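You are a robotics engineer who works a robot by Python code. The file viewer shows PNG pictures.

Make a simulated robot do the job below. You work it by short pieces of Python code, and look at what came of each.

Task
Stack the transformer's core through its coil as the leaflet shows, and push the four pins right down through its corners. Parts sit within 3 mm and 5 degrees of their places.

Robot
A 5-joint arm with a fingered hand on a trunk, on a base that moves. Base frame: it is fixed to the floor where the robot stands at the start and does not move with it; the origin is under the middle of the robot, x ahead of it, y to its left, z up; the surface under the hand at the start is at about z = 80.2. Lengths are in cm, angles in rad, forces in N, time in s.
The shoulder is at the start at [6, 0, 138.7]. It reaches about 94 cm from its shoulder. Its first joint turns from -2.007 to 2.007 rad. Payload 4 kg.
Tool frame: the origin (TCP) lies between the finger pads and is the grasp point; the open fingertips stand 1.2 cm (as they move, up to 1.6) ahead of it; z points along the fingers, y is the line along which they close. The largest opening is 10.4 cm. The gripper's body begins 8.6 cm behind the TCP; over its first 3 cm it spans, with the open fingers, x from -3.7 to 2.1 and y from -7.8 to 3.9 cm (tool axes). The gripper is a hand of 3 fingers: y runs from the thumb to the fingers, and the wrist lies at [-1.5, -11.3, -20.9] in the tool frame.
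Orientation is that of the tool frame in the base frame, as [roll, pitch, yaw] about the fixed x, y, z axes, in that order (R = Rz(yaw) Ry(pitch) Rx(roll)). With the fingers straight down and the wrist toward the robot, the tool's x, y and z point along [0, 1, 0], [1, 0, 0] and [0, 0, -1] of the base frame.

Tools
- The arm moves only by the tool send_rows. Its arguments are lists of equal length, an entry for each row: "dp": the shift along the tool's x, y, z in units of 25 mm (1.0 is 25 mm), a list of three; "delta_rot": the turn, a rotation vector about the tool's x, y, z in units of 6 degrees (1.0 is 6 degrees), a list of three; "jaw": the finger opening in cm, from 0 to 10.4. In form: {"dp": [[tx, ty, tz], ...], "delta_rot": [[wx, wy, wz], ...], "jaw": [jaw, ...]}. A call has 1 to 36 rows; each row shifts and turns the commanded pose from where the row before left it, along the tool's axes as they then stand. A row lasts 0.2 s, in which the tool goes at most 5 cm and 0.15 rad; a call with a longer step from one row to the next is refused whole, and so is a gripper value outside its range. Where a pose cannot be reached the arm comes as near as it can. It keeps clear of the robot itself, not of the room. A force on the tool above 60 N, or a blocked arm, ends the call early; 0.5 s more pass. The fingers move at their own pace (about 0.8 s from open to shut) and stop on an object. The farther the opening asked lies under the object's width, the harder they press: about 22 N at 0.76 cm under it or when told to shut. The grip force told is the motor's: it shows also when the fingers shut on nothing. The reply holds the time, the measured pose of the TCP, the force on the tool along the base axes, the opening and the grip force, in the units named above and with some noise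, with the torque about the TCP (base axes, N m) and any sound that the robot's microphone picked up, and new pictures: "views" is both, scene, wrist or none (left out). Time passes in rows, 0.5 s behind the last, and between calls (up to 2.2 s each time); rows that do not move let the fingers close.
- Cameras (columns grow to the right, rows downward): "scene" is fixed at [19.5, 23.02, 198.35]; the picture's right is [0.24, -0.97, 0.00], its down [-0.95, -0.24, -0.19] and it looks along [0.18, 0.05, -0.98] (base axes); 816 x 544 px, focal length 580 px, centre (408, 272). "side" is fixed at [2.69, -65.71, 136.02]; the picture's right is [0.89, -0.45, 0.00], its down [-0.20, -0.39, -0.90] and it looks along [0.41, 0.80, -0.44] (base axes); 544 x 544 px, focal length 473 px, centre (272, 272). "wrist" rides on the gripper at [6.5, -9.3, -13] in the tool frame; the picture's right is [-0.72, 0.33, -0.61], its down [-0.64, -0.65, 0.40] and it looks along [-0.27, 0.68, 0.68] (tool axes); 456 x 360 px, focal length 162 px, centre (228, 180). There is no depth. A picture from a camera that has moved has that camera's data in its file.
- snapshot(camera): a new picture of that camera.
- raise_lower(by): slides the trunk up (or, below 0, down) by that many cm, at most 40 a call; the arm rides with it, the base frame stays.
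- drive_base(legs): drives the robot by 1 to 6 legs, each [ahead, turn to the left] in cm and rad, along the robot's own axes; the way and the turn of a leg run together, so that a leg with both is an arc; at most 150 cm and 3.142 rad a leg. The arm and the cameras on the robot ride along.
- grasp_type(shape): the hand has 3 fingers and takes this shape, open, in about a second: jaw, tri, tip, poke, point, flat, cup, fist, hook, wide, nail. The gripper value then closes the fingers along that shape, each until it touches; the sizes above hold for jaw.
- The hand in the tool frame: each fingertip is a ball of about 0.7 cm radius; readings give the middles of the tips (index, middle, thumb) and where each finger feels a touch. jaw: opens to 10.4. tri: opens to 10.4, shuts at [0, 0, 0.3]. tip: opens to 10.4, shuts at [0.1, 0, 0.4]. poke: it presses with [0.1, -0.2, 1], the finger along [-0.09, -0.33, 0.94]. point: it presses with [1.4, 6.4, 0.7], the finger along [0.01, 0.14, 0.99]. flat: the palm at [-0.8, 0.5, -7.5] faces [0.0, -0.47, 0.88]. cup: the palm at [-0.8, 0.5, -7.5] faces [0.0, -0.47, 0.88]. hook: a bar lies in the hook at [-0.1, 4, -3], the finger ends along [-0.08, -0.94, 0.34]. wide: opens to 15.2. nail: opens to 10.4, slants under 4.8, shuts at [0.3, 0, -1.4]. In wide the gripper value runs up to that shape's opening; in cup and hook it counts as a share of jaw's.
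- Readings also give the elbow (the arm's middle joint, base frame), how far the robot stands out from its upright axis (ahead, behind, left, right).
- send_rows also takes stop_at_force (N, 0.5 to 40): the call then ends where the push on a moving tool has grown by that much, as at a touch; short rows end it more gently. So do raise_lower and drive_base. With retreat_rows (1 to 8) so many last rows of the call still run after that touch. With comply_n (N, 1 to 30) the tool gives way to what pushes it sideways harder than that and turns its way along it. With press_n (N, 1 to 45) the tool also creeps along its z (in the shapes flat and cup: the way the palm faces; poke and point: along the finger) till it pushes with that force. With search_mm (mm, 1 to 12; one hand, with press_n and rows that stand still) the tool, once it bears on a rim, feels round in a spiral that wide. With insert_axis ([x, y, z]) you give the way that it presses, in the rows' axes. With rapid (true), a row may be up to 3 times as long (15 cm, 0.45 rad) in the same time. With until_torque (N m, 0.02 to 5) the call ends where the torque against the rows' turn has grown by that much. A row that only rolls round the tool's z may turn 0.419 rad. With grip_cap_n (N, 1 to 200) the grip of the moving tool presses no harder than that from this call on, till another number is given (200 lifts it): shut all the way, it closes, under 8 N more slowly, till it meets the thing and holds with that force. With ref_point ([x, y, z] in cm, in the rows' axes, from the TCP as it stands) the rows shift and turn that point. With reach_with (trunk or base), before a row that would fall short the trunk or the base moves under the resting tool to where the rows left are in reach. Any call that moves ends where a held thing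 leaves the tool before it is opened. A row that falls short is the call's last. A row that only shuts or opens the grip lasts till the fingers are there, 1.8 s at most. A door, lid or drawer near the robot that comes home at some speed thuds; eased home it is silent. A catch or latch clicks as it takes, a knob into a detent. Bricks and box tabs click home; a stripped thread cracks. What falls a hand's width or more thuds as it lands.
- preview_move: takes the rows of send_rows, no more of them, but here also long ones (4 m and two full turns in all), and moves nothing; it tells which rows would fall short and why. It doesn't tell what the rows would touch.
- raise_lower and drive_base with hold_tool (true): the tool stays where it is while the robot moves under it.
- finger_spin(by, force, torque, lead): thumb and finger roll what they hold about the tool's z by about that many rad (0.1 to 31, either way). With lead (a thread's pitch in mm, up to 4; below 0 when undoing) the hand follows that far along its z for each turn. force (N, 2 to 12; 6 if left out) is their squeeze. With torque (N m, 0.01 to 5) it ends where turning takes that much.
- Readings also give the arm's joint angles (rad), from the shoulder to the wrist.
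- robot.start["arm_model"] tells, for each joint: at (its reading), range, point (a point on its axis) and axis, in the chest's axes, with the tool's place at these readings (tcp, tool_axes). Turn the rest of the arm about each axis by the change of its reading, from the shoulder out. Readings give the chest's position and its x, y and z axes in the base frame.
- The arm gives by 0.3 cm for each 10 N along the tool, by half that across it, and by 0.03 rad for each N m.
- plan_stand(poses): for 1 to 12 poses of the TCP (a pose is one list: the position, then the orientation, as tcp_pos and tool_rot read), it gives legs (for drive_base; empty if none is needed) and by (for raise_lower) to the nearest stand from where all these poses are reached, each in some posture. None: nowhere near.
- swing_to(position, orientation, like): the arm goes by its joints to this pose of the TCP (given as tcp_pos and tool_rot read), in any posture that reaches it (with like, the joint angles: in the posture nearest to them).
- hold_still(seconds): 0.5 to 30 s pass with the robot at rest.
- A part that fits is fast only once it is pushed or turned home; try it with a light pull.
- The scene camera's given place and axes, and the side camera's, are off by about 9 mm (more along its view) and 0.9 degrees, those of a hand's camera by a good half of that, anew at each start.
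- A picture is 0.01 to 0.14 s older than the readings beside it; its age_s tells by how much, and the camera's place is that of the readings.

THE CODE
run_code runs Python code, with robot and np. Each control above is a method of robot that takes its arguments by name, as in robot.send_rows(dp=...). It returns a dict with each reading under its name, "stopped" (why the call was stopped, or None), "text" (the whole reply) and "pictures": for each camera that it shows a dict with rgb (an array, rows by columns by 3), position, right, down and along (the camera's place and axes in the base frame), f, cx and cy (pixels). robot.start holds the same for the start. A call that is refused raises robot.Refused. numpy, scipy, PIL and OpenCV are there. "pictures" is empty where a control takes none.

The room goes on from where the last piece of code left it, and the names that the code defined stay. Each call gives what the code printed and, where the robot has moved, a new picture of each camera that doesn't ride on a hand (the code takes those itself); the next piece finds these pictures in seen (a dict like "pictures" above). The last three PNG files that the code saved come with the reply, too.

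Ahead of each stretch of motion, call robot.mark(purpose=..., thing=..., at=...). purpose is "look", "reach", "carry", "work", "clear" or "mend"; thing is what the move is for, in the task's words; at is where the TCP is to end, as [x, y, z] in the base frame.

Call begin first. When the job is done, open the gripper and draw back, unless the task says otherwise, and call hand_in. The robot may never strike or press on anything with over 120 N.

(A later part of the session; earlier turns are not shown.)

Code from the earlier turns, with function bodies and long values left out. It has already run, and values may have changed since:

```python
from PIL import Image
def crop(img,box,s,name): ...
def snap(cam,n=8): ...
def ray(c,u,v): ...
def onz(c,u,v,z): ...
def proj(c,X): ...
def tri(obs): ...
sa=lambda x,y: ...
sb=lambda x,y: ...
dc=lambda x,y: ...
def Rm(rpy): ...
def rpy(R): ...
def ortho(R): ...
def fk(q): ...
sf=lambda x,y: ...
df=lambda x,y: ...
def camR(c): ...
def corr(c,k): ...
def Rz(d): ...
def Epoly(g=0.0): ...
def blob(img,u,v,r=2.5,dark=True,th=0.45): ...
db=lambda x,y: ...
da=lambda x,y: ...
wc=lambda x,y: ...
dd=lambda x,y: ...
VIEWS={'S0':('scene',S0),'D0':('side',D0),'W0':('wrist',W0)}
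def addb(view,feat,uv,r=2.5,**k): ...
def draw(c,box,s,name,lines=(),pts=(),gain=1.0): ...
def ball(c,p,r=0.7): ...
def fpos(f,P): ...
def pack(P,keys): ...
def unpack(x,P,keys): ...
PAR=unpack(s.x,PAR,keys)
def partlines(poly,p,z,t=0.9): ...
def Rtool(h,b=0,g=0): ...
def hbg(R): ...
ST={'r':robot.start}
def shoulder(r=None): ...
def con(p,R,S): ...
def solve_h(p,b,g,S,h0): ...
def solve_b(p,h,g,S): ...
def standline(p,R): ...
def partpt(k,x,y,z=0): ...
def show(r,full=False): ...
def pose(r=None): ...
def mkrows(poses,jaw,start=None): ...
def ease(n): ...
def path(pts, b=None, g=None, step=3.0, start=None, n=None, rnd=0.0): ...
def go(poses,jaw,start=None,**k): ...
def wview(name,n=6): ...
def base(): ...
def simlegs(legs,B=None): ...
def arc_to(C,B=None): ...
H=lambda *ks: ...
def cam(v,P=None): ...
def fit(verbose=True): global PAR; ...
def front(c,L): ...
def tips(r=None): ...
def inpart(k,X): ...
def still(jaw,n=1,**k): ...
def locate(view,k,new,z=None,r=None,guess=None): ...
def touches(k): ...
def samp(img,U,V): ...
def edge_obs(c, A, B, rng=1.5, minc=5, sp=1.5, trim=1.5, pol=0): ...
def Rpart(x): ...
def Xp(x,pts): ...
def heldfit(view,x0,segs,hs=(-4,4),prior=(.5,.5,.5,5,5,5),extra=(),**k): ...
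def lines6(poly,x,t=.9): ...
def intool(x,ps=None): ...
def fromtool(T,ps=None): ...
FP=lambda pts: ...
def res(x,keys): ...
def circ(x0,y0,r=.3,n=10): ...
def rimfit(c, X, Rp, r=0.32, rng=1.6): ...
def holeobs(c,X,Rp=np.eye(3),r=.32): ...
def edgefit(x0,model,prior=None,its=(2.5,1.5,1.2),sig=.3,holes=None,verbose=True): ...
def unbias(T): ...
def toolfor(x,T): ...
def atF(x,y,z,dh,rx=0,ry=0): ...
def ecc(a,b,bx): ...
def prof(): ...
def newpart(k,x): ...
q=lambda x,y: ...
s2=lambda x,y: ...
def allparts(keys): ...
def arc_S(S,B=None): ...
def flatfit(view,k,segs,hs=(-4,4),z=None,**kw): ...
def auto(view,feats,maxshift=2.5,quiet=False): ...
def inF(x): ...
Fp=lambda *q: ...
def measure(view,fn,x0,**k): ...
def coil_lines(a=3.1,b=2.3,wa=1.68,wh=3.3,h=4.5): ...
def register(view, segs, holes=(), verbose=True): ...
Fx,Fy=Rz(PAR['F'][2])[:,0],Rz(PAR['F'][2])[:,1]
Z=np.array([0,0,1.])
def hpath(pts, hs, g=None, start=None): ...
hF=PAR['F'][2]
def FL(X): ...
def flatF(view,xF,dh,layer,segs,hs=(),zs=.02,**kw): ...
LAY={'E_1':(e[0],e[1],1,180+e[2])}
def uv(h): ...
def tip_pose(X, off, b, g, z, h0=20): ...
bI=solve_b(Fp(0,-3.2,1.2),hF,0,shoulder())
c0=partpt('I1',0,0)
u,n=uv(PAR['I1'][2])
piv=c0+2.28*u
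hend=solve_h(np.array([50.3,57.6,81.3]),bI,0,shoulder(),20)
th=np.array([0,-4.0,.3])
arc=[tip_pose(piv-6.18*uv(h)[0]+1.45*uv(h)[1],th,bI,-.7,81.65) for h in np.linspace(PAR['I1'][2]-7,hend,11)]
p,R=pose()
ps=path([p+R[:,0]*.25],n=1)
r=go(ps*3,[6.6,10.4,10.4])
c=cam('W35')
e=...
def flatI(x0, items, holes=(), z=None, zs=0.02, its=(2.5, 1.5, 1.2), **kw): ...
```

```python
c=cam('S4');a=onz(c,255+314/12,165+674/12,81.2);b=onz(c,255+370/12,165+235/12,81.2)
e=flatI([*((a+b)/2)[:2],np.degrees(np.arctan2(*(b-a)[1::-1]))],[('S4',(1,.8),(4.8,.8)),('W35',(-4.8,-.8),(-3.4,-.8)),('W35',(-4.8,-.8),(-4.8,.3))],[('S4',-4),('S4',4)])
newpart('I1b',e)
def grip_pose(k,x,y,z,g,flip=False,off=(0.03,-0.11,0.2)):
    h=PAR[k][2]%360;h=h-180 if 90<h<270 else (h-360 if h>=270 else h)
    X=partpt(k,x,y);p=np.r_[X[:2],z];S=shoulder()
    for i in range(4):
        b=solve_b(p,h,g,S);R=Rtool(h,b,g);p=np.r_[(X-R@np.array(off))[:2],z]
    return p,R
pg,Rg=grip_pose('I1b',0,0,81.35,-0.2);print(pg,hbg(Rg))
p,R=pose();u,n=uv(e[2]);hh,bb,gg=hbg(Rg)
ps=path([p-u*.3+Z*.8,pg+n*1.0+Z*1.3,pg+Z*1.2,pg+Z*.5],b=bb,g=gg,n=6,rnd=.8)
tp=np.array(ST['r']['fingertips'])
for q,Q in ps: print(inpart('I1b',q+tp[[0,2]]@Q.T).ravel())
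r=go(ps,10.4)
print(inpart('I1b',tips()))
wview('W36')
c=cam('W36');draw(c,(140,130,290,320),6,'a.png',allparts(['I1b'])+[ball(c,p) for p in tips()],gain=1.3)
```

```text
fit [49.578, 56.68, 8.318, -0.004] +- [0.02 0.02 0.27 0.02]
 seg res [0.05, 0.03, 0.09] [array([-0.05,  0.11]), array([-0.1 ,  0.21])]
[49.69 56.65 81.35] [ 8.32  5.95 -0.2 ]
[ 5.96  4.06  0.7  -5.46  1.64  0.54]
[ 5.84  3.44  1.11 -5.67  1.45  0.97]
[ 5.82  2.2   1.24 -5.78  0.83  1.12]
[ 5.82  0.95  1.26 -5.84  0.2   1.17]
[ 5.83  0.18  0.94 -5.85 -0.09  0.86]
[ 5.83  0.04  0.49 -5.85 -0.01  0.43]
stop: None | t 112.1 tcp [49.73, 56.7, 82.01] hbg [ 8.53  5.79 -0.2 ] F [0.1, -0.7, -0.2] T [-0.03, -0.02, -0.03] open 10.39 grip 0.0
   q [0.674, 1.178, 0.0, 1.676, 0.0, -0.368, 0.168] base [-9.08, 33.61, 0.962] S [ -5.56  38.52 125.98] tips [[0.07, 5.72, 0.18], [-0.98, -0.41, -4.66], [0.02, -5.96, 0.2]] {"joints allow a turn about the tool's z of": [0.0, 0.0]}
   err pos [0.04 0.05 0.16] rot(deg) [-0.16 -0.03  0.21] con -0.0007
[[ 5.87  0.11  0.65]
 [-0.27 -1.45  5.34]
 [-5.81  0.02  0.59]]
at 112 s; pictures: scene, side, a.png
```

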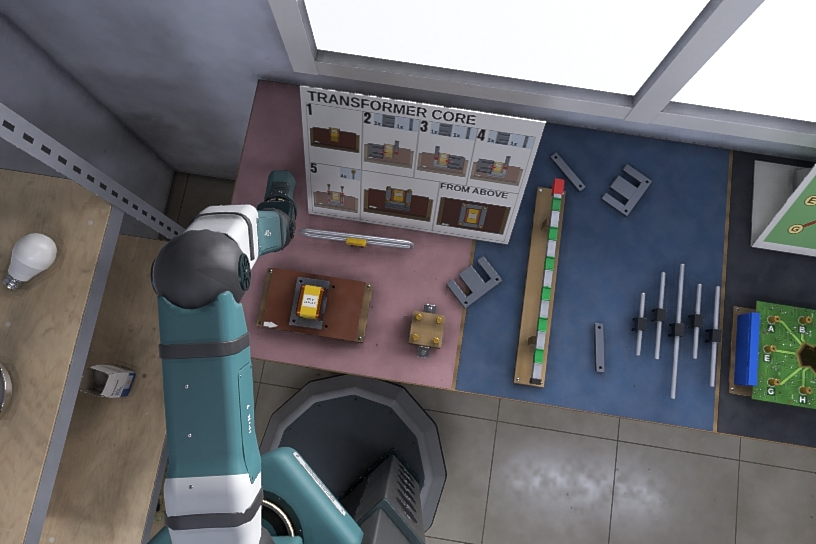

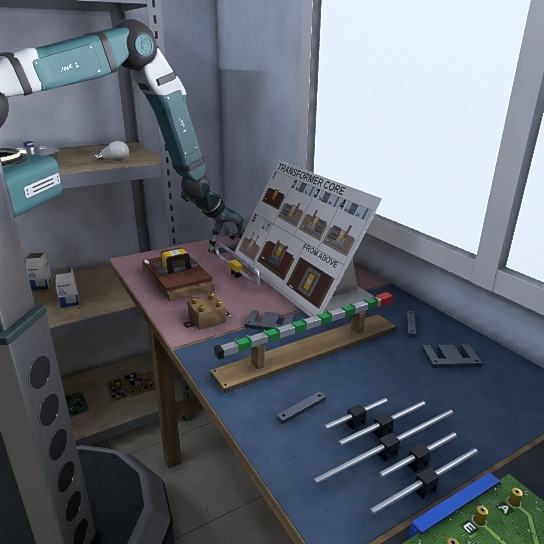

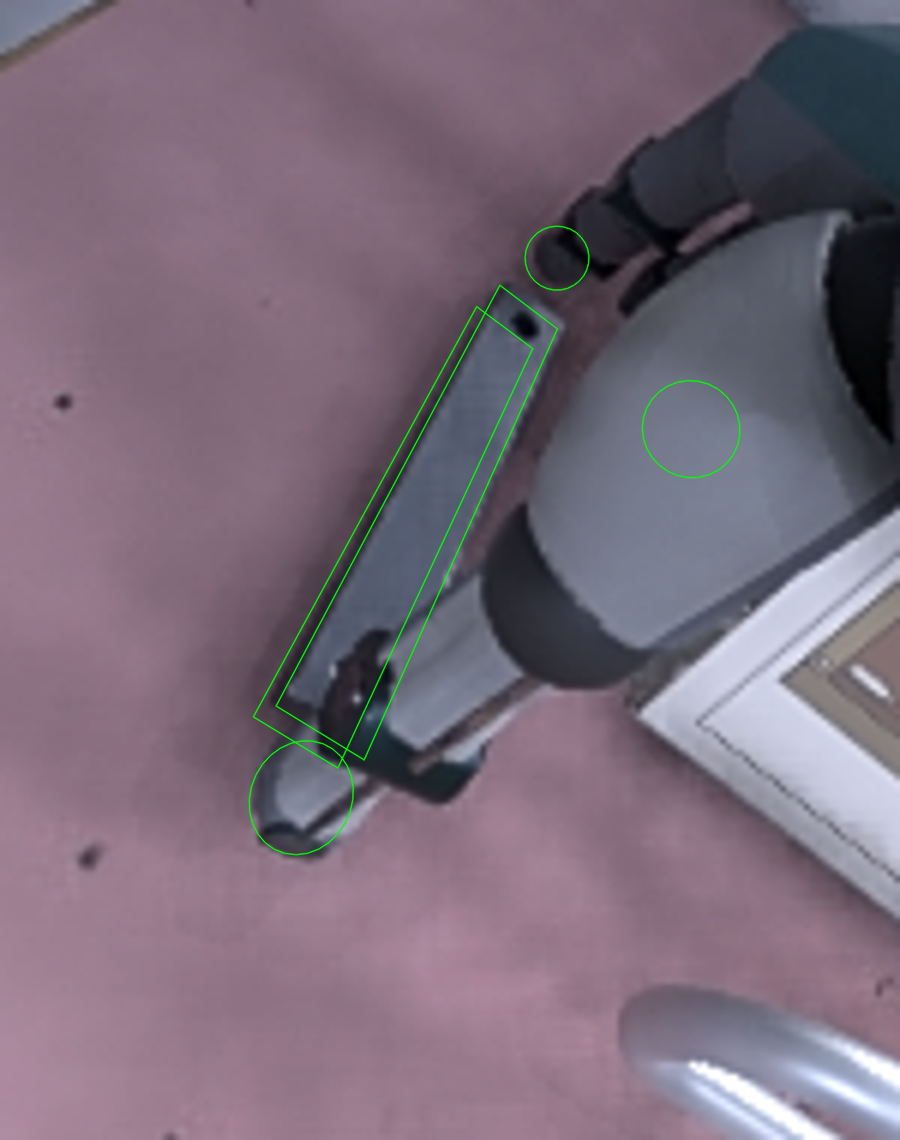

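```python
segI=[((-4.6,.8),(4.8,.8)),((4.8,-.8),(4.8,.8)),((-1.5,-.8),(4.8,-.8)),((-4.8,.2),(-4.8,.8))]
e=flatI(PAR['I1b'],[('W36',a,b) for a,b in segI],[('W36',4)],zs=.08);PAR['I1b']=e
print(inpart('I1b',tips()))
tp=inpart('I1b',tips());mid=(tp[0]+tp[2])/2;d=Rz(e[2])@np.array([-mid[0],-mid[1],0]);p,R=pose()
ps=path([p+d-Z*.3],g=-.3,n=1);ps+=path([p+d-Z*1.0],start=ps[-1],n=5)
r=go(ps,10.4,stop_at_force=5)
print(inpart('I1b',tips()),touches('I1b'))
r=still(9.1,3)
print(inpart('I1b',tips()),touches('I1b'))
wview('W37');e37=flatI(PAR['I1b'],[('W37',a,b) for a,b in segI],[('W37',4)],zs=.08)
robot.mark(purpose='carry',thing='first I plate of the core',at=[30.6,41.2,84.4])
p,R=pose()
ps=path([p+[0,0,1.7]],n=7);ps+=[ps[-1]]*3
r=go(ps,9.1)
wview('W38')
a=draw(cam('W37'),(170,150,270,290),6,None,gain=1.5);b_=draw(cam('W38'),(170,150,270,290),6,None,gain=1.5);Image.fromarray(np.hstack([a,b_])).save('a.png')
```

```text
fit [49.41, 56.564, 8.049, -0.012] +- [0.09 0.02 0.27 0.08]
 seg res [-0.04, 0.02, 0.03, None] [array([-1.32,  2.61])]
[[ 6.06  0.23  0.65]
 [-0.08 -1.36  5.34]
 [-5.62  0.08  0.59]]
stop: None | t 113.8 tcp [49.61, 56.52, 81.01] hbg [ 8.53  5.67 -0.2 ] F [0.2, -1.5, 3.7] T [-0.01, 0.12, 0.0] open 10.38 grip 0.0
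   q [0.677, 1.201, 0.0, 1.665, 0.0, -0.379, 0.164] base [-9.08, 33.61, 0.962] S [ -5.6   38.5  125.98] tips [[0.07, 5.72, 0.18], [-0.98, -0.41, -4.66], [0.05, -6.01, 0.03]] {'touch': [[-0.1, 5.83, 0.86], None, [-0.09, -6.01, 0.83]], "joints allow a turn about the tool's z of": [0.0, 0.0]}
   err pos [0.07 0.   0.  ] rot(deg) [-0.13  0.08  0.05] con -0.0011
[[ 5.91  0.06 -0.35]
 [-0.22 -1.51  4.35]
 [-5.82 -0.07 -0.24]] [array([ 6.02, -0.04, -1.04]), None, array([-5.82, -0.13, -1.05])]
stop: None | t 114.9 tcp [49.57, 56.52, 81.01] hbg [ 8.53  5.67 -0.2 ] F [0.7, -0.1, 4.3] T [0.01, 0.04, -0.03] open 9.02 grip 3.5
   q [0.677, 1.197, 0.0, 1.67, 0.0, -0.38, 0.164] base [-9.08, 33.61, 0.962] S [ -5.6   38.5  125.98] tips [[0.0, 5.28, 0.33], [-0.89, -0.41, -5.23], [0.0, -5.6, 0.18]] {'mean force': [0.17, 0.02, 4.69], 'touch': [[0.03, 4.97, 0.42], None, [-0.09, -5.39, 0.53]], "joints allow a turn about the tool's z of": [0.0, 0.0]}
[[ 5.43  0.01 -0.5 ]
 [-0.26 -1.47  4.92]
 [-5.45 -0.09 -0.39]] [array([ 5.12,  0.05, -0.59]), None, array([-5.24, -0.15, -0.75])]
fit [49.544, 56.669, 8.13, -0.054] +- [0.04 0.02 0.26 0.06]
 seg res [-0.01, 0.15, 0.05, -0.08] [array([-0.78,  1.24])]
stop: stopped in row 10: the held thing left the tool; the commanded pose is now the measured one | t 117.6 tcp [49.53, 56.59, 82.54] hbg [ 8.53  5.67 -0.2 ] F [-0.1, -0.4, -1.0] T [-0.03, 0.03, -0.02] open 9.43 grip 10.1
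   q [0.677, 1.155, 0.0, 1.7, 0.0, -0.368, 0.164] base [-9.08, 33.61, 0.962] S [ -5.56  38.52 125.98] tips [[0.11, 3.27, 0.83], [-0.98, -0.19, -5.84], [0.02, -4.05, 0.58]] {'mean force': [0.02, 0.2, -0.79], "joints allow a turn about the tool's z of": [0.0, 0.0], 'stopped in row 10': 'the held thing left the tool; the commanded pose is now the measured one'}
   err pos [-0.04  0.07 -0.17] rot(deg) [-0.   -0.   -0.09] con -0.0022
at 118 s; pictures: scene, side, a.png
```

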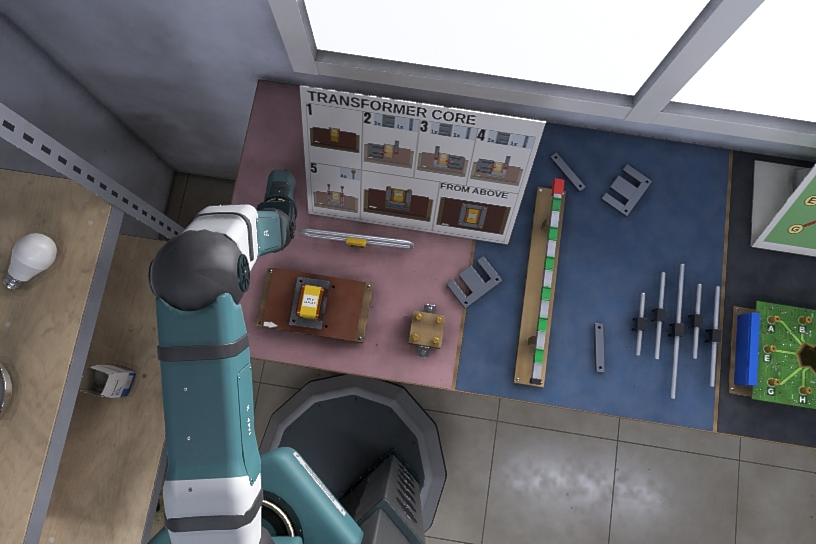

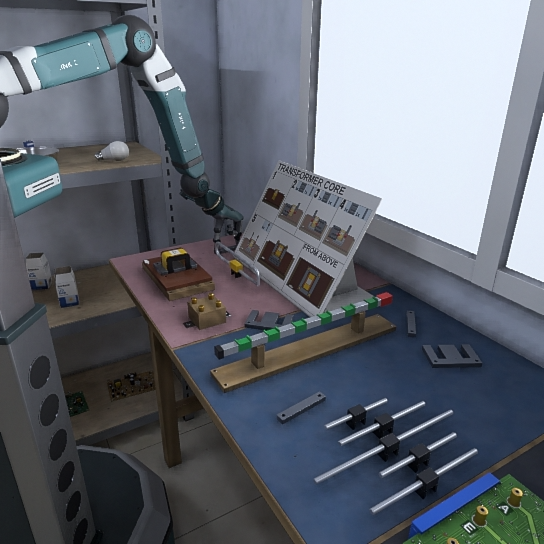

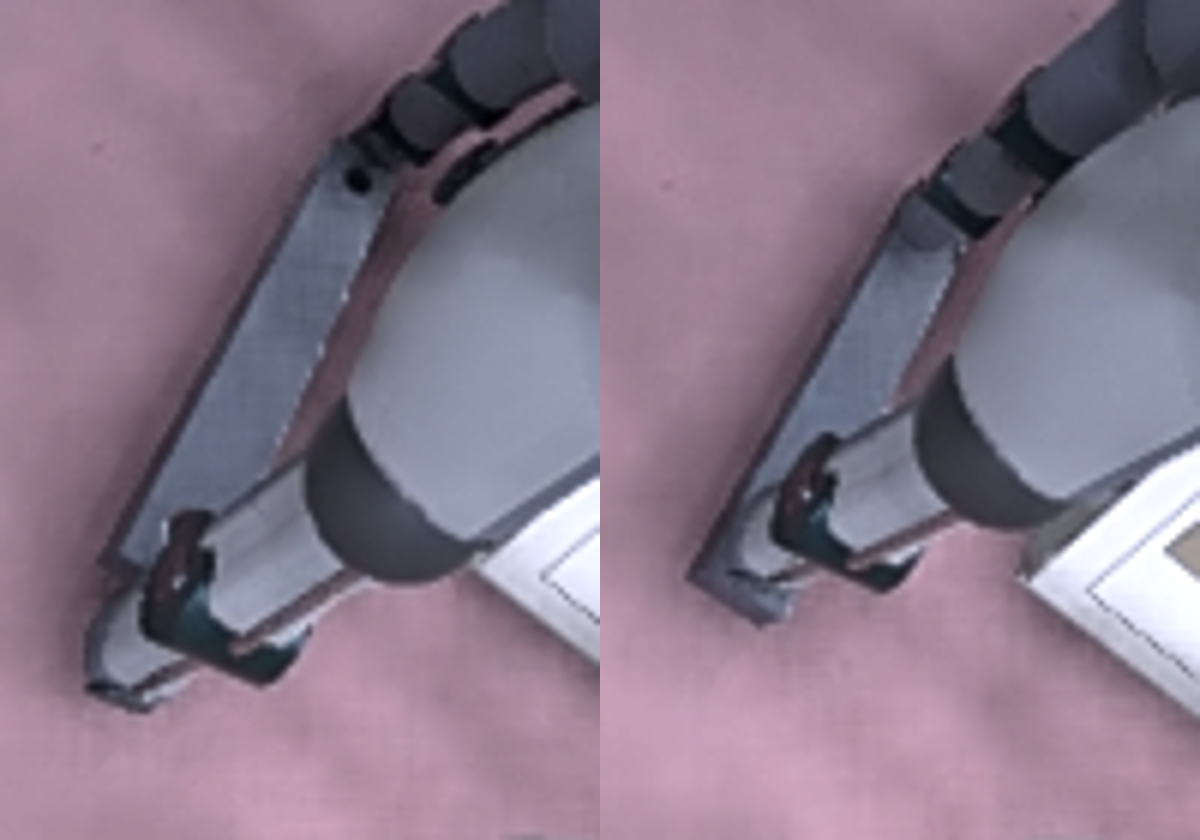

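```python
e38=flatI(e37,[('W38',(-4.6,.8),(3,.8)),('W38',(-4.8,-.6),(-4.8,.8)),('W38',(0,-.8),(3,-.8))],zs=.05)
print((np.r_[e38[:2]-e37[:2],0])@Rz(e37[2]),e38[2]-e37[2]);PAR['I1b']=e38
print(r['text'])
VIEWS['D1']=('side',snap('side',10));c=cam('D1');draw(c,(190,195,260,265),14,'b.png',gain=1.6)
draw(cam('W38'),(170,150,270,290),7,'a.png',allparts(['I1b']),gain=1.5)
```

```text
fit [49.388, 56.478, 7.06, -0.0] +- [0.02 0.02 0.38 0.05]
 seg res [-0.02, -0.01, None] 
[-0.18 -0.17  0.  ] -1.069254670831648
time: 117.6
tcp_pos: [49.53, 56.59, 82.54]
tool_rot: [3.138, -0.099, 1.72]
wrist_force: [-0.1, -0.4, -1.0]
mean force: [0.02, 0.2, -0.79]
wrist_torque: [-0.03, 0.03, -0.02]
opening: 9.43
grasp_force: 10.1
shape: tip
fingertips: [[0.11, 3.27, 0.83], [-0.98, -0.19, -5.84], [0.02, -4.05, 0.58]]
joint angles: [0.677, 1.155, 0.0, 1.7, 0.0, -0.368, 0.164]
elbow: [25.83, 47.68, 136.17]
joints allow a turn about the tool's z of: [0.0, 0.0]
trunk travel left (down, up): [-77.2, 21.8]
robot x, y, heading: [-9.08, 33.61, 0.962]
stands out: [56.0, 28.6, 32.6, 39.8]
chest position: [-9.02, 33.63, 125.98]
chest axes: [[0.5767, 0.8169, 0.0], [-0.8169, 0.5767, 0.0], [0.0001, 0.0, 1.0]]
stopped in row 10: the held thing left the tool; the commanded pose is now the measured one
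at 118 s; pictures: b.png, a.png
```

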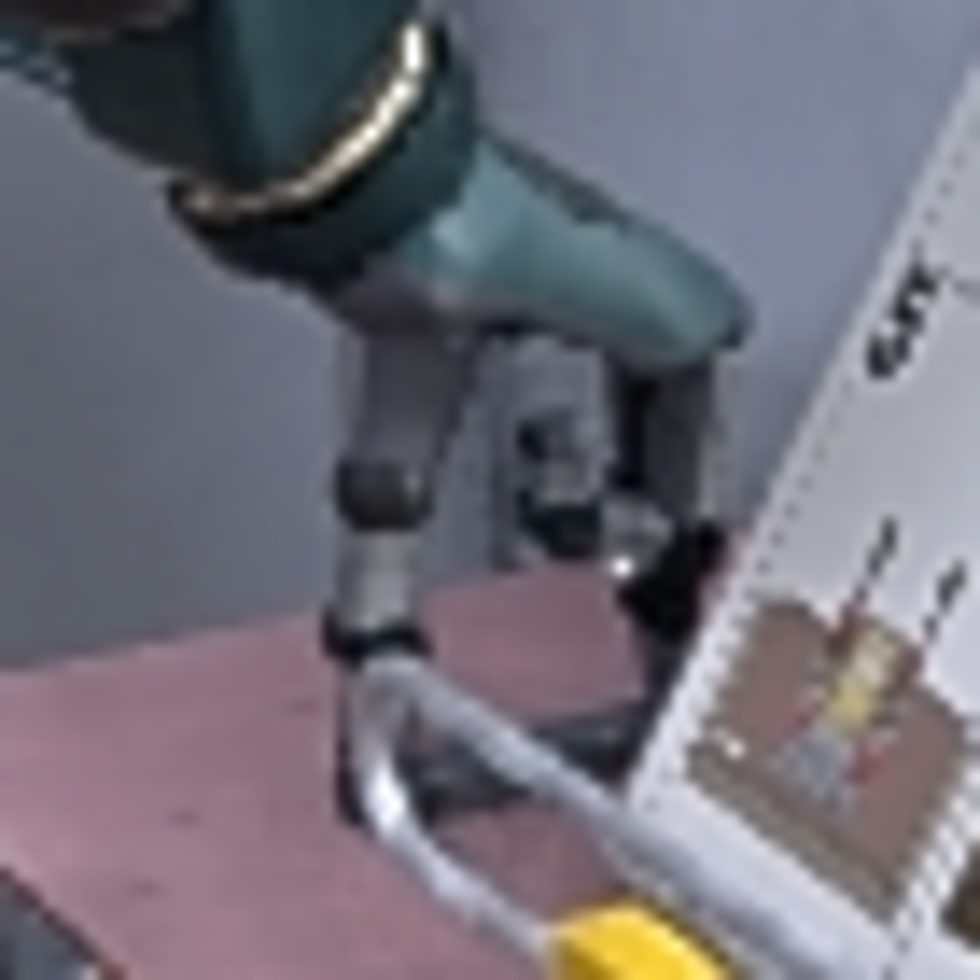

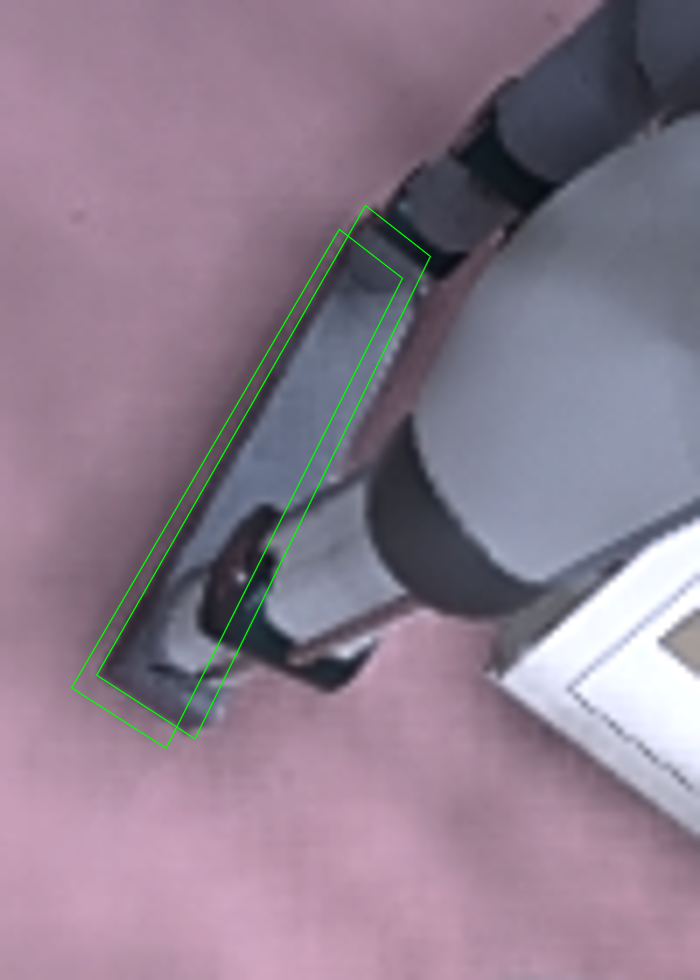

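```python
e=flatI([49.0,56.0,6],[('W38',(-4.6,.8),(3,.8)),('W38',(-4.8,-.6),(-4.8,.8)),('W38',(0,-.8),(3,-.8)),('W38',(-4.6,.8,-1),(3,.8,-1))],zs=.03,its=(1.5,1.2,1))
PAR['I1b']=e
robot.mark(purpose='mend',thing='first I plate of the core',at=[50.5,60.0,81.5])
bW=-20.5
u,n=uv(e[2]);c0=partpt('I1b',0,0)
q0=tip_pose(c0-3.7*u-2.0*n,np.array([0.05,-4.05,.3]),bW,-.7,83.3,45);print(q0[0],hbg(q0[1]))
p,R=pose()
ps=path([p+Z*1.0],n=2);ps+=path([q0[0]],b=bW,g=-.7,start=ps[-1],n=8)
print(robot.preview_move(**mkrows(ps,6.6))['text'])
r=go(ps,[9.1,9.1]+[6.6]*8)
wview('W39');VIEWS['S4']=('scene',snap('scene',8))
c=cam('W39');draw(c,(120,110,320,320),5,'a.png',allparts(['I1b'])+[ball(c,p) for p in tips()],gain=1.3)
draw(cam('S4'),(225,150,335,260),8,'b.png',allparts(['I1b']),gain=1.3)
```

```text
fit [49.079, 55.995, 7.232, -0.003] +- [0.02 0.02 0.4  0.03]
 seg res [0.04, -0.02, 0.32, -0.1] 
[48.56 56.37 83.3 ] [ 43.41 -20.5   -0.7 ]
every row is in reach
fingertips at the last pose, as now bent (base frame): [[51.1, 58.4, 82.7], [47.6, 57.0, 89.1], [45.8, 53.4, 82.8]]
stop: None | t 120.1 tcp [48.7, 56.3, 83.31] hbg [ 43.39 -20.57  -0.46] F [-0.1, -0.2, -0.4] T [0.02, -0.01, 0.01] open 6.41 grip 0.0
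   q [0.63, 1.127, 0.0, 1.78, 0.0, -0.501, -0.552] base [-9.08, 33.61, 0.962] S [ -5.56  38.52 125.98] tips [[0.02, 4.03, 0.29], [-0.92, -0.37, -4.73], [-0.03, -4.08, 0.31]] {"joints allow a turn about the tool's z of": [0.0, 0.0]}
   err pos [ 0.14 -0.07  0.01] rot(deg) [-0.22  0.13 -0.03] con -0.0018
at 120 s; pictures: scene, side, a.png, b.png
```

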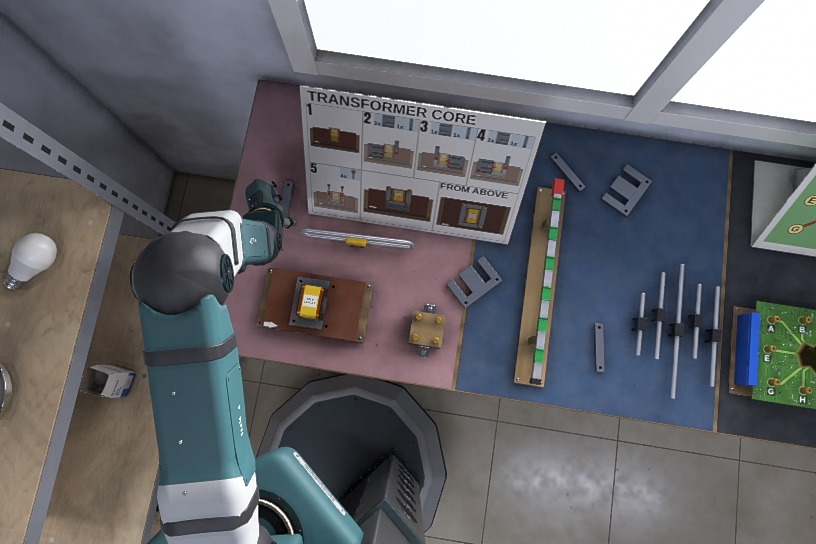

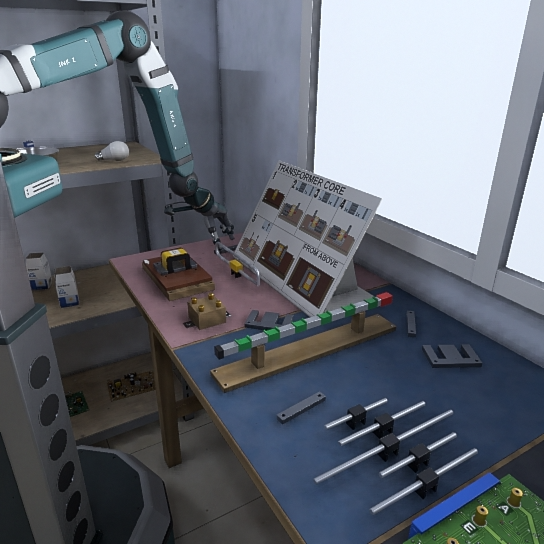

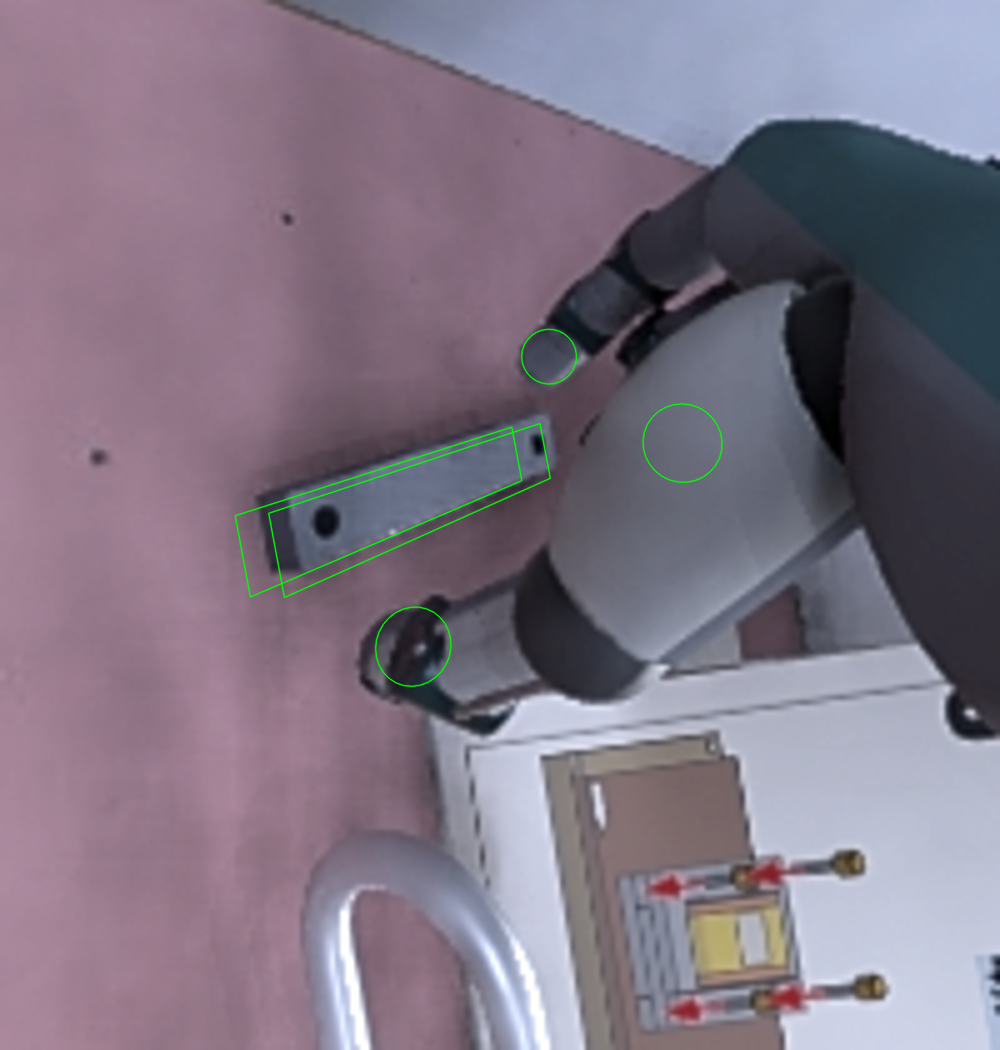

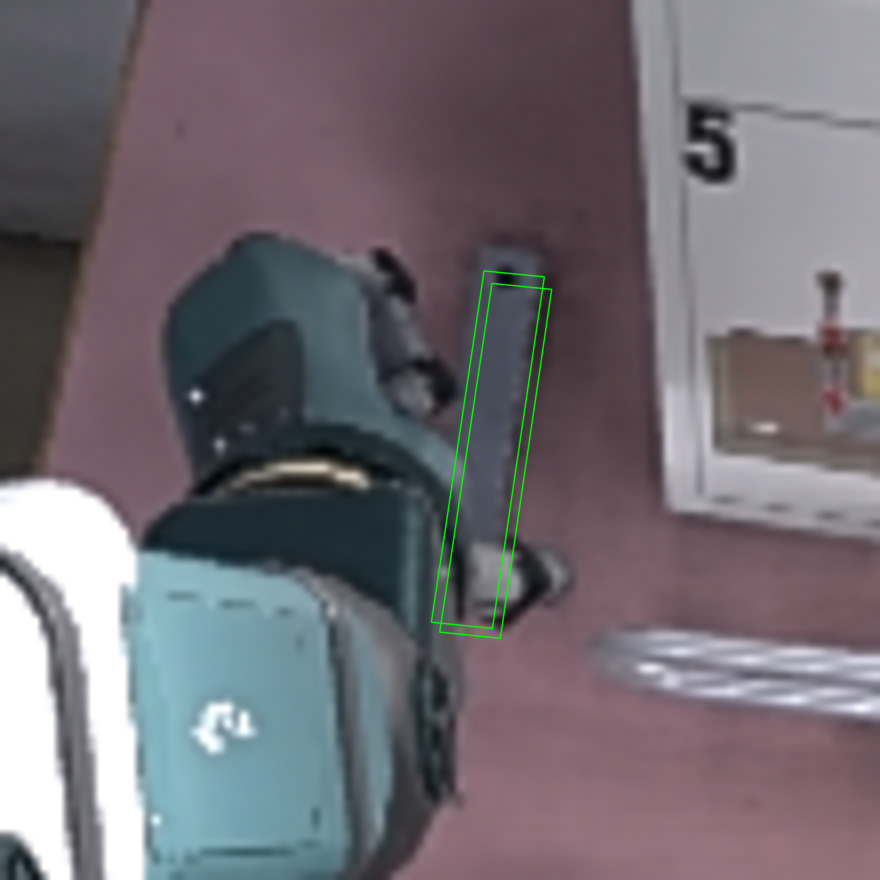

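```python
c=cam('W39');a=onz(c,120+326/5,110+521/5,81.2);b=onz(c,120+538/5,110+444/5,81.2)
segW=[((-4.8,.8),(4.8,.8)),((-4.8,-.8),(-4.8,.8)),((-4.8,-.8),(2,-.8))]
e=flatI([*((a+b)/2)[:2],np.degrees(np.arctan2(*(b-a)[1::-1]))],[('W39',a_,b_) for a_,b_ in segW],[('W39',-4),('W39',4)],zs=.06);PAR['I1b']=e
u,n=uv(e[2]);c0=partpt('I1b',0,0);piv=c0+4.7*u+.4*n
def barc(h): u,n=uv(h);return piv-4.7*u-.4*n
hend=-44
for i in range(3): hend=solve_h(np.r_[barc(hend)[:2],81.6],bW,-.7,shoulder(),45)-90
print(hend,barc(hend))
th=np.array([0.0,-4.08,.3])
arc=[tip_pose(barc(h)-3.7*uv(h)[0]-1.45*uv(h)[1],th,bW,-.7,81.7,45) for h in np.linspace(e[2]+3,hend,13)]
p,R=pose()
ps=path([arc[0][0]+Z*.7,arc[0][0]],b=bW,g=-.7,n=3)
robot.mark(purpose='work',thing='first I plate, turned for the grip',at=[float(v) for v in arc[-1][0]])
r=go(ps+arc[1:],6.6,stop_at_force=6);print(r.get('touch'))
newpart('I1c',[*barc(hend)[:2],hend])
VIEWS['S4']=('scene',snap('scene',8));wview('W40')
c=cam('W40');draw(c,(120,110,320,320),5,'a.png',allparts(['I1c'])+[ball(c,p) for p in tips()],gain=1.3)
draw(cam('S4'),(205,140,315,250),8,'b.png',allparts(['I1c']),gain=1.3)
```

```text
fit [49.53, 56.31, 7.01, 0.007] +- [0.04 0.01 0.17 0.05]
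 seg res [-0.11, 0.07, 0.08] [array([-0.11,  0.05]), array([-0.06,  0.01])]
-43.68061622807051 [50.47 60.24 81.2 ]
stop: None | t 124.5 tcp [49.24, 64.96, 81.82] hbg [ 50.76 -20.75  -1.16] F [0.6, -0.4, 0.3] T [0.02, 0.0, 0.0] open 6.53 grip 0.2
   q [0.499, 1.211, 0.0, 1.613, 0.0, -0.428, -0.548] base [-9.08, 33.61, 0.962] S [ -5.56  38.53 125.98] tips [[0.02, 4.03, 0.29], [-0.92, -0.37, -4.73], [-0.03, -4.08, 0.31]] {'touch': [None, None, [0.13, -3.46, 0.58]], "joints allow a turn about the tool's z of": [0.0, 0.0]}
   err pos [-0.04 -0.01  0.12] rot(deg) [ 0.2  -0.48 -0.12] con -0.0025
[None, None, [0.13, -3.46, 0.58]]
at 125 s; pictures: scene, side, a.png, b.png
```

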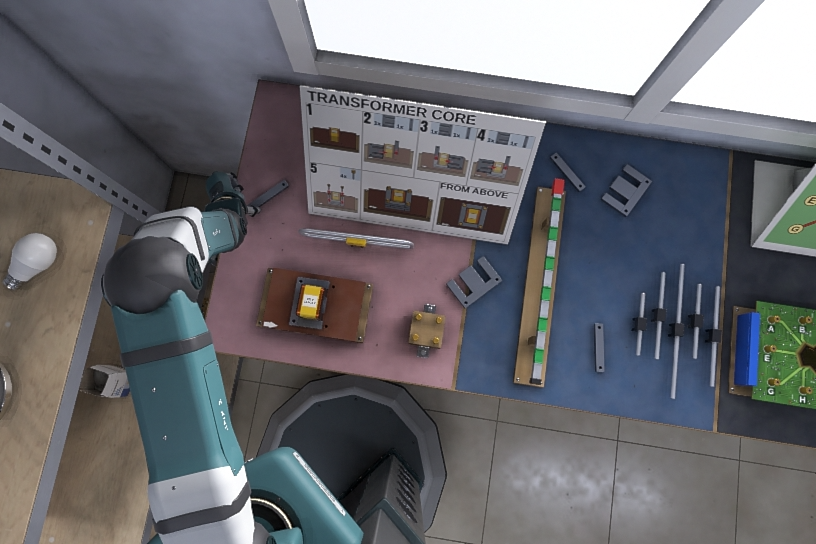

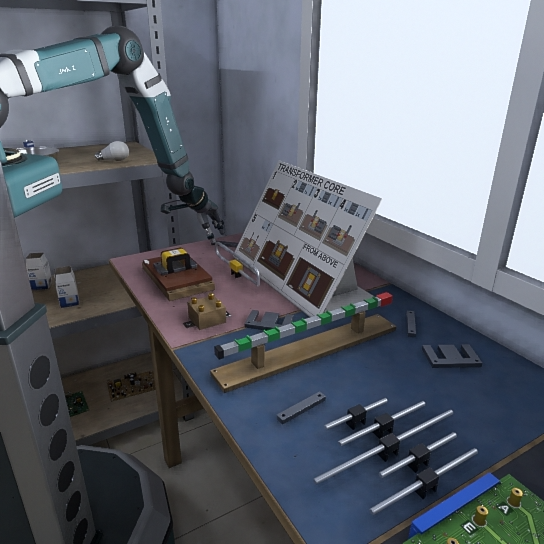

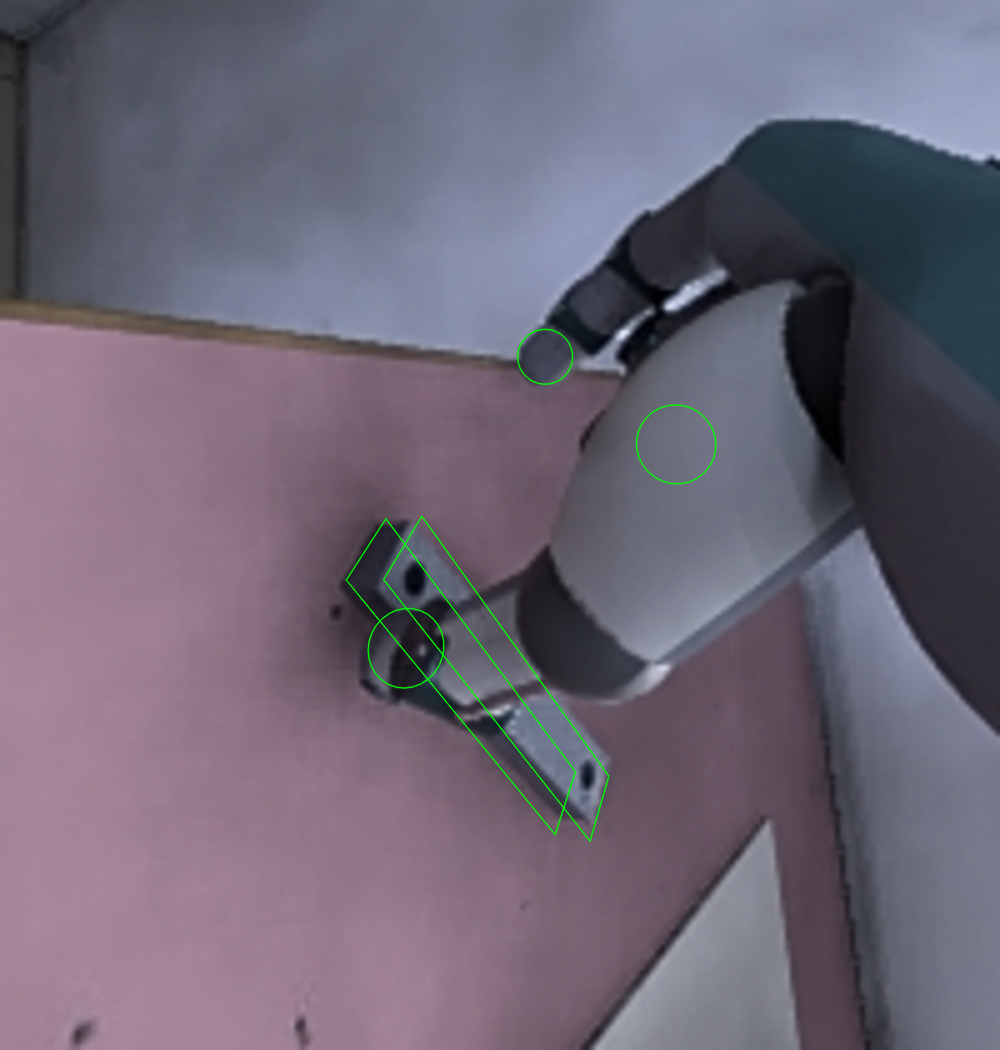

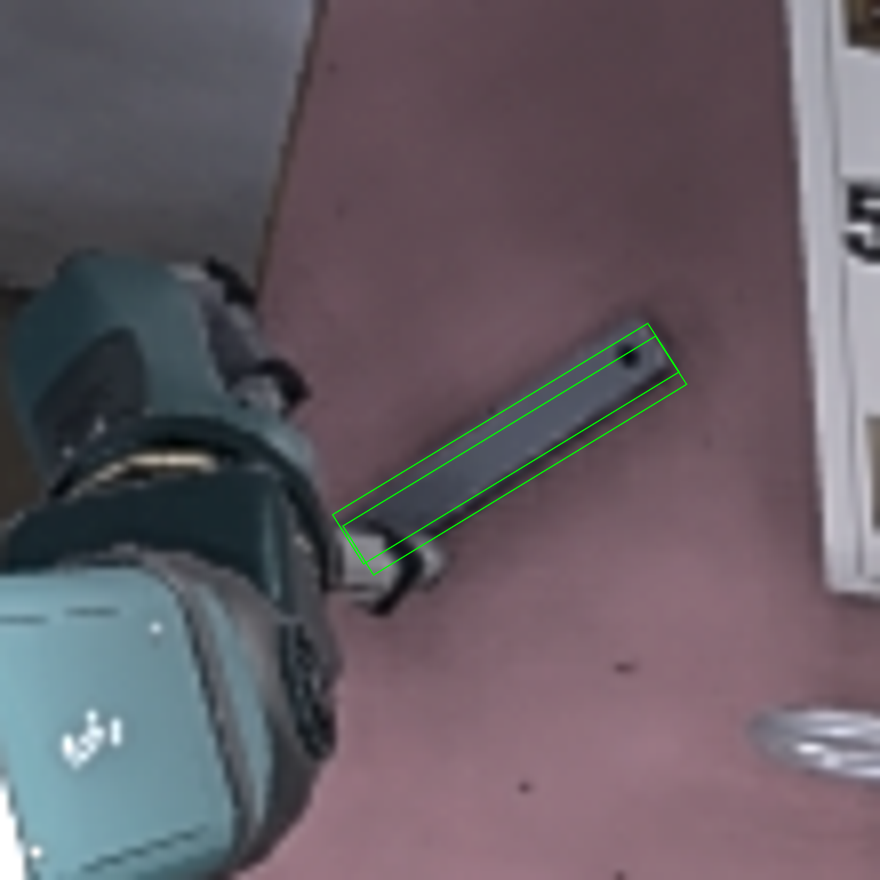

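```python
c=cam('W40');a=onz(c,120+414/5,110+580/5,81.2);b=onz(c,120+587/5,110+775/5,81.2)
e=flatI([*((a+b)/2)[:2],np.degrees(np.arctan2(*(b-a)[1::-1]))],[('W40',(-4.8,-.8),(-4.8,.8)),('W40',(1.5,-.8),(4.8,-.8)),('W40',(2.5,.8),(4.8,.8))],[('W40',-4),('W40',4)],zs=.06);PAR['I1c']=e
def cross_pose(k,z,g,h=None,s=0.0,off=(0.02,-0.05,0.33)):
    h=PAR[k][2]+90 if h is None else h;X=partpt(k,s,0);p=np.r_[X[:2],z];S=shoulder()
    for i in range(4):
        b=solve_b(p,h,g,S);R=Rtool(h,b,g);p=np.r_[(X-R@np.array(off))[:2],z]
    return p,R
pg,Rg=cross_pose('I1c',81.85,-1.0);hh,bb,gg=hbg(Rg);print(pg,hh,bb)
robot.mark(purpose='reach',thing='first I plate of the core',at=[float(pg[0]),float(pg[1]),81.5])
p,R=pose();u,n=uv(e[2])
ps=path([p-n*.6+u*.3+Z*.05,pg],b=bb,g=gg,n=6)
r=go(ps+[ps[-1]],[6.6,6.6,5.5,4.2,3.0,2.5,2.5])
print(inpart('I1c',tips()))
wview('W41')
segC=[((-4.8,-.8),(-4.8,.8)),((-4.8,-.8),(-1.6,-.8)),((-4.8,.8),(-1.2,.8))]
e=flatI(PAR['I1c'],[('W41',a_,b_) for a_,b_ in segC],[('W41',-4)],zs=.06);PAR['I1c']=e
tp=inpart('I1c',tips());mid=(tp[0]+tp[2])/2;d=Rz(e[2])@np.array([-mid[0],-mid[1],0]);p,R=pose();print(mid)
ps=path([p+d-Z*.1],n=1);ps+=path([p+d-Z*.65],start=ps[-1],n=4)
r=go(ps,2.5,stop_at_force=4)
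print(inpart('I1c',tips()),touches('I1c'))
c=cam('W41');draw(c,(120,110,320,320),5,'a.png',allparts(['I1c'])+[ball(c,p) for p in tips()],gain=1.3)
```

```text
fit [50.403, 60.343, -40.024, -0.007] +- [0.05 0.01 0.16 0.04]
 seg res [-0.0, 0.13, -0.06] [array([0.02, 0.01]), array([ 0.05, -0.09])]
[50.34 60.45 81.85] 49.97581059586286 -23.891383702079953
stop: None | t 126.4 tcp [50.3, 60.56, 81.88] hbg [ 50.01 -23.72  -0.61] F [0.3, 0.0, 0.2] T [0.02, -0.01, 0.01] open 2.49 grip 0.1
   q [0.569, 1.206, 0.0, 1.653, 0.0, -0.476, -0.623] base [-9.08, 33.61, 0.962] S [ -5.56  38.52 125.98] tips [[0.12, 1.53, 0.24], [-0.85, -0.36, -4.93], [-0.01, -1.83, 0.23]] {"joints allow a turn about the tool's z of": [0.0, 0.0]}
   err pos [-0.04  0.11  0.03] rot(deg) [-0.19  0.38  0.04] con -0.0019
[[-0.23  1.63  0.42]
 [-1.42 -0.31  5.53]
 [-0.12 -1.73  0.45]]
fit [50.452, 60.482, -40.037, -0.01] +- [0.07 0.04 0.72 0.06]
 seg res [-0.02, 0.05, -0.03] [array([-0.  ,  0.06])]
[-0.12 -0.19  0.44]
stop: stopped in row 5: the force on the tool changed by as much as was asked; the commanded pose now lies on the row's line, as far along as the tool got | t 128.1 tcp [50.47, 60.56, 81.46] hbg [ 50.01 -23.72  -0.61] F [0.6, -0.2, 0.7] T [-0.05, 0.05, -0.03] open 2.57 grip 0.0
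   q [0.569, 1.22, 0.0, 1.635, 0.0, -0.473, -0.625] base [-9.08, 33.61, 0.962] S [ -5.57  38.52 125.97] tips [[0.06, 1.99, 0.42], [-0.9, -0.32, -4.72], [0.0, -2.0, 0.29]] {'touch': [None, None, [0.35, -2.36, 1.13]], "joints allow a turn about the tool's z of": [0.0, 0.0], 'stopped in row 5': "the force on the tool changed by as much as was asked; the commanded pose now lies on the row's line, as far along as the tool got"}
   err pos [-0.04 -0.06  0.23] rot(deg) [-0.   0.  -0.1] con -0.0008
[[ 0.08  2.07 -0.13]
 [-1.11 -0.3   4.94]
 [ 0.08 -1.93 -0.03]] [None, None, array([ 0.1 , -2.28, -0.94])]
at 128 s; pictures: scene, side, a.png
```

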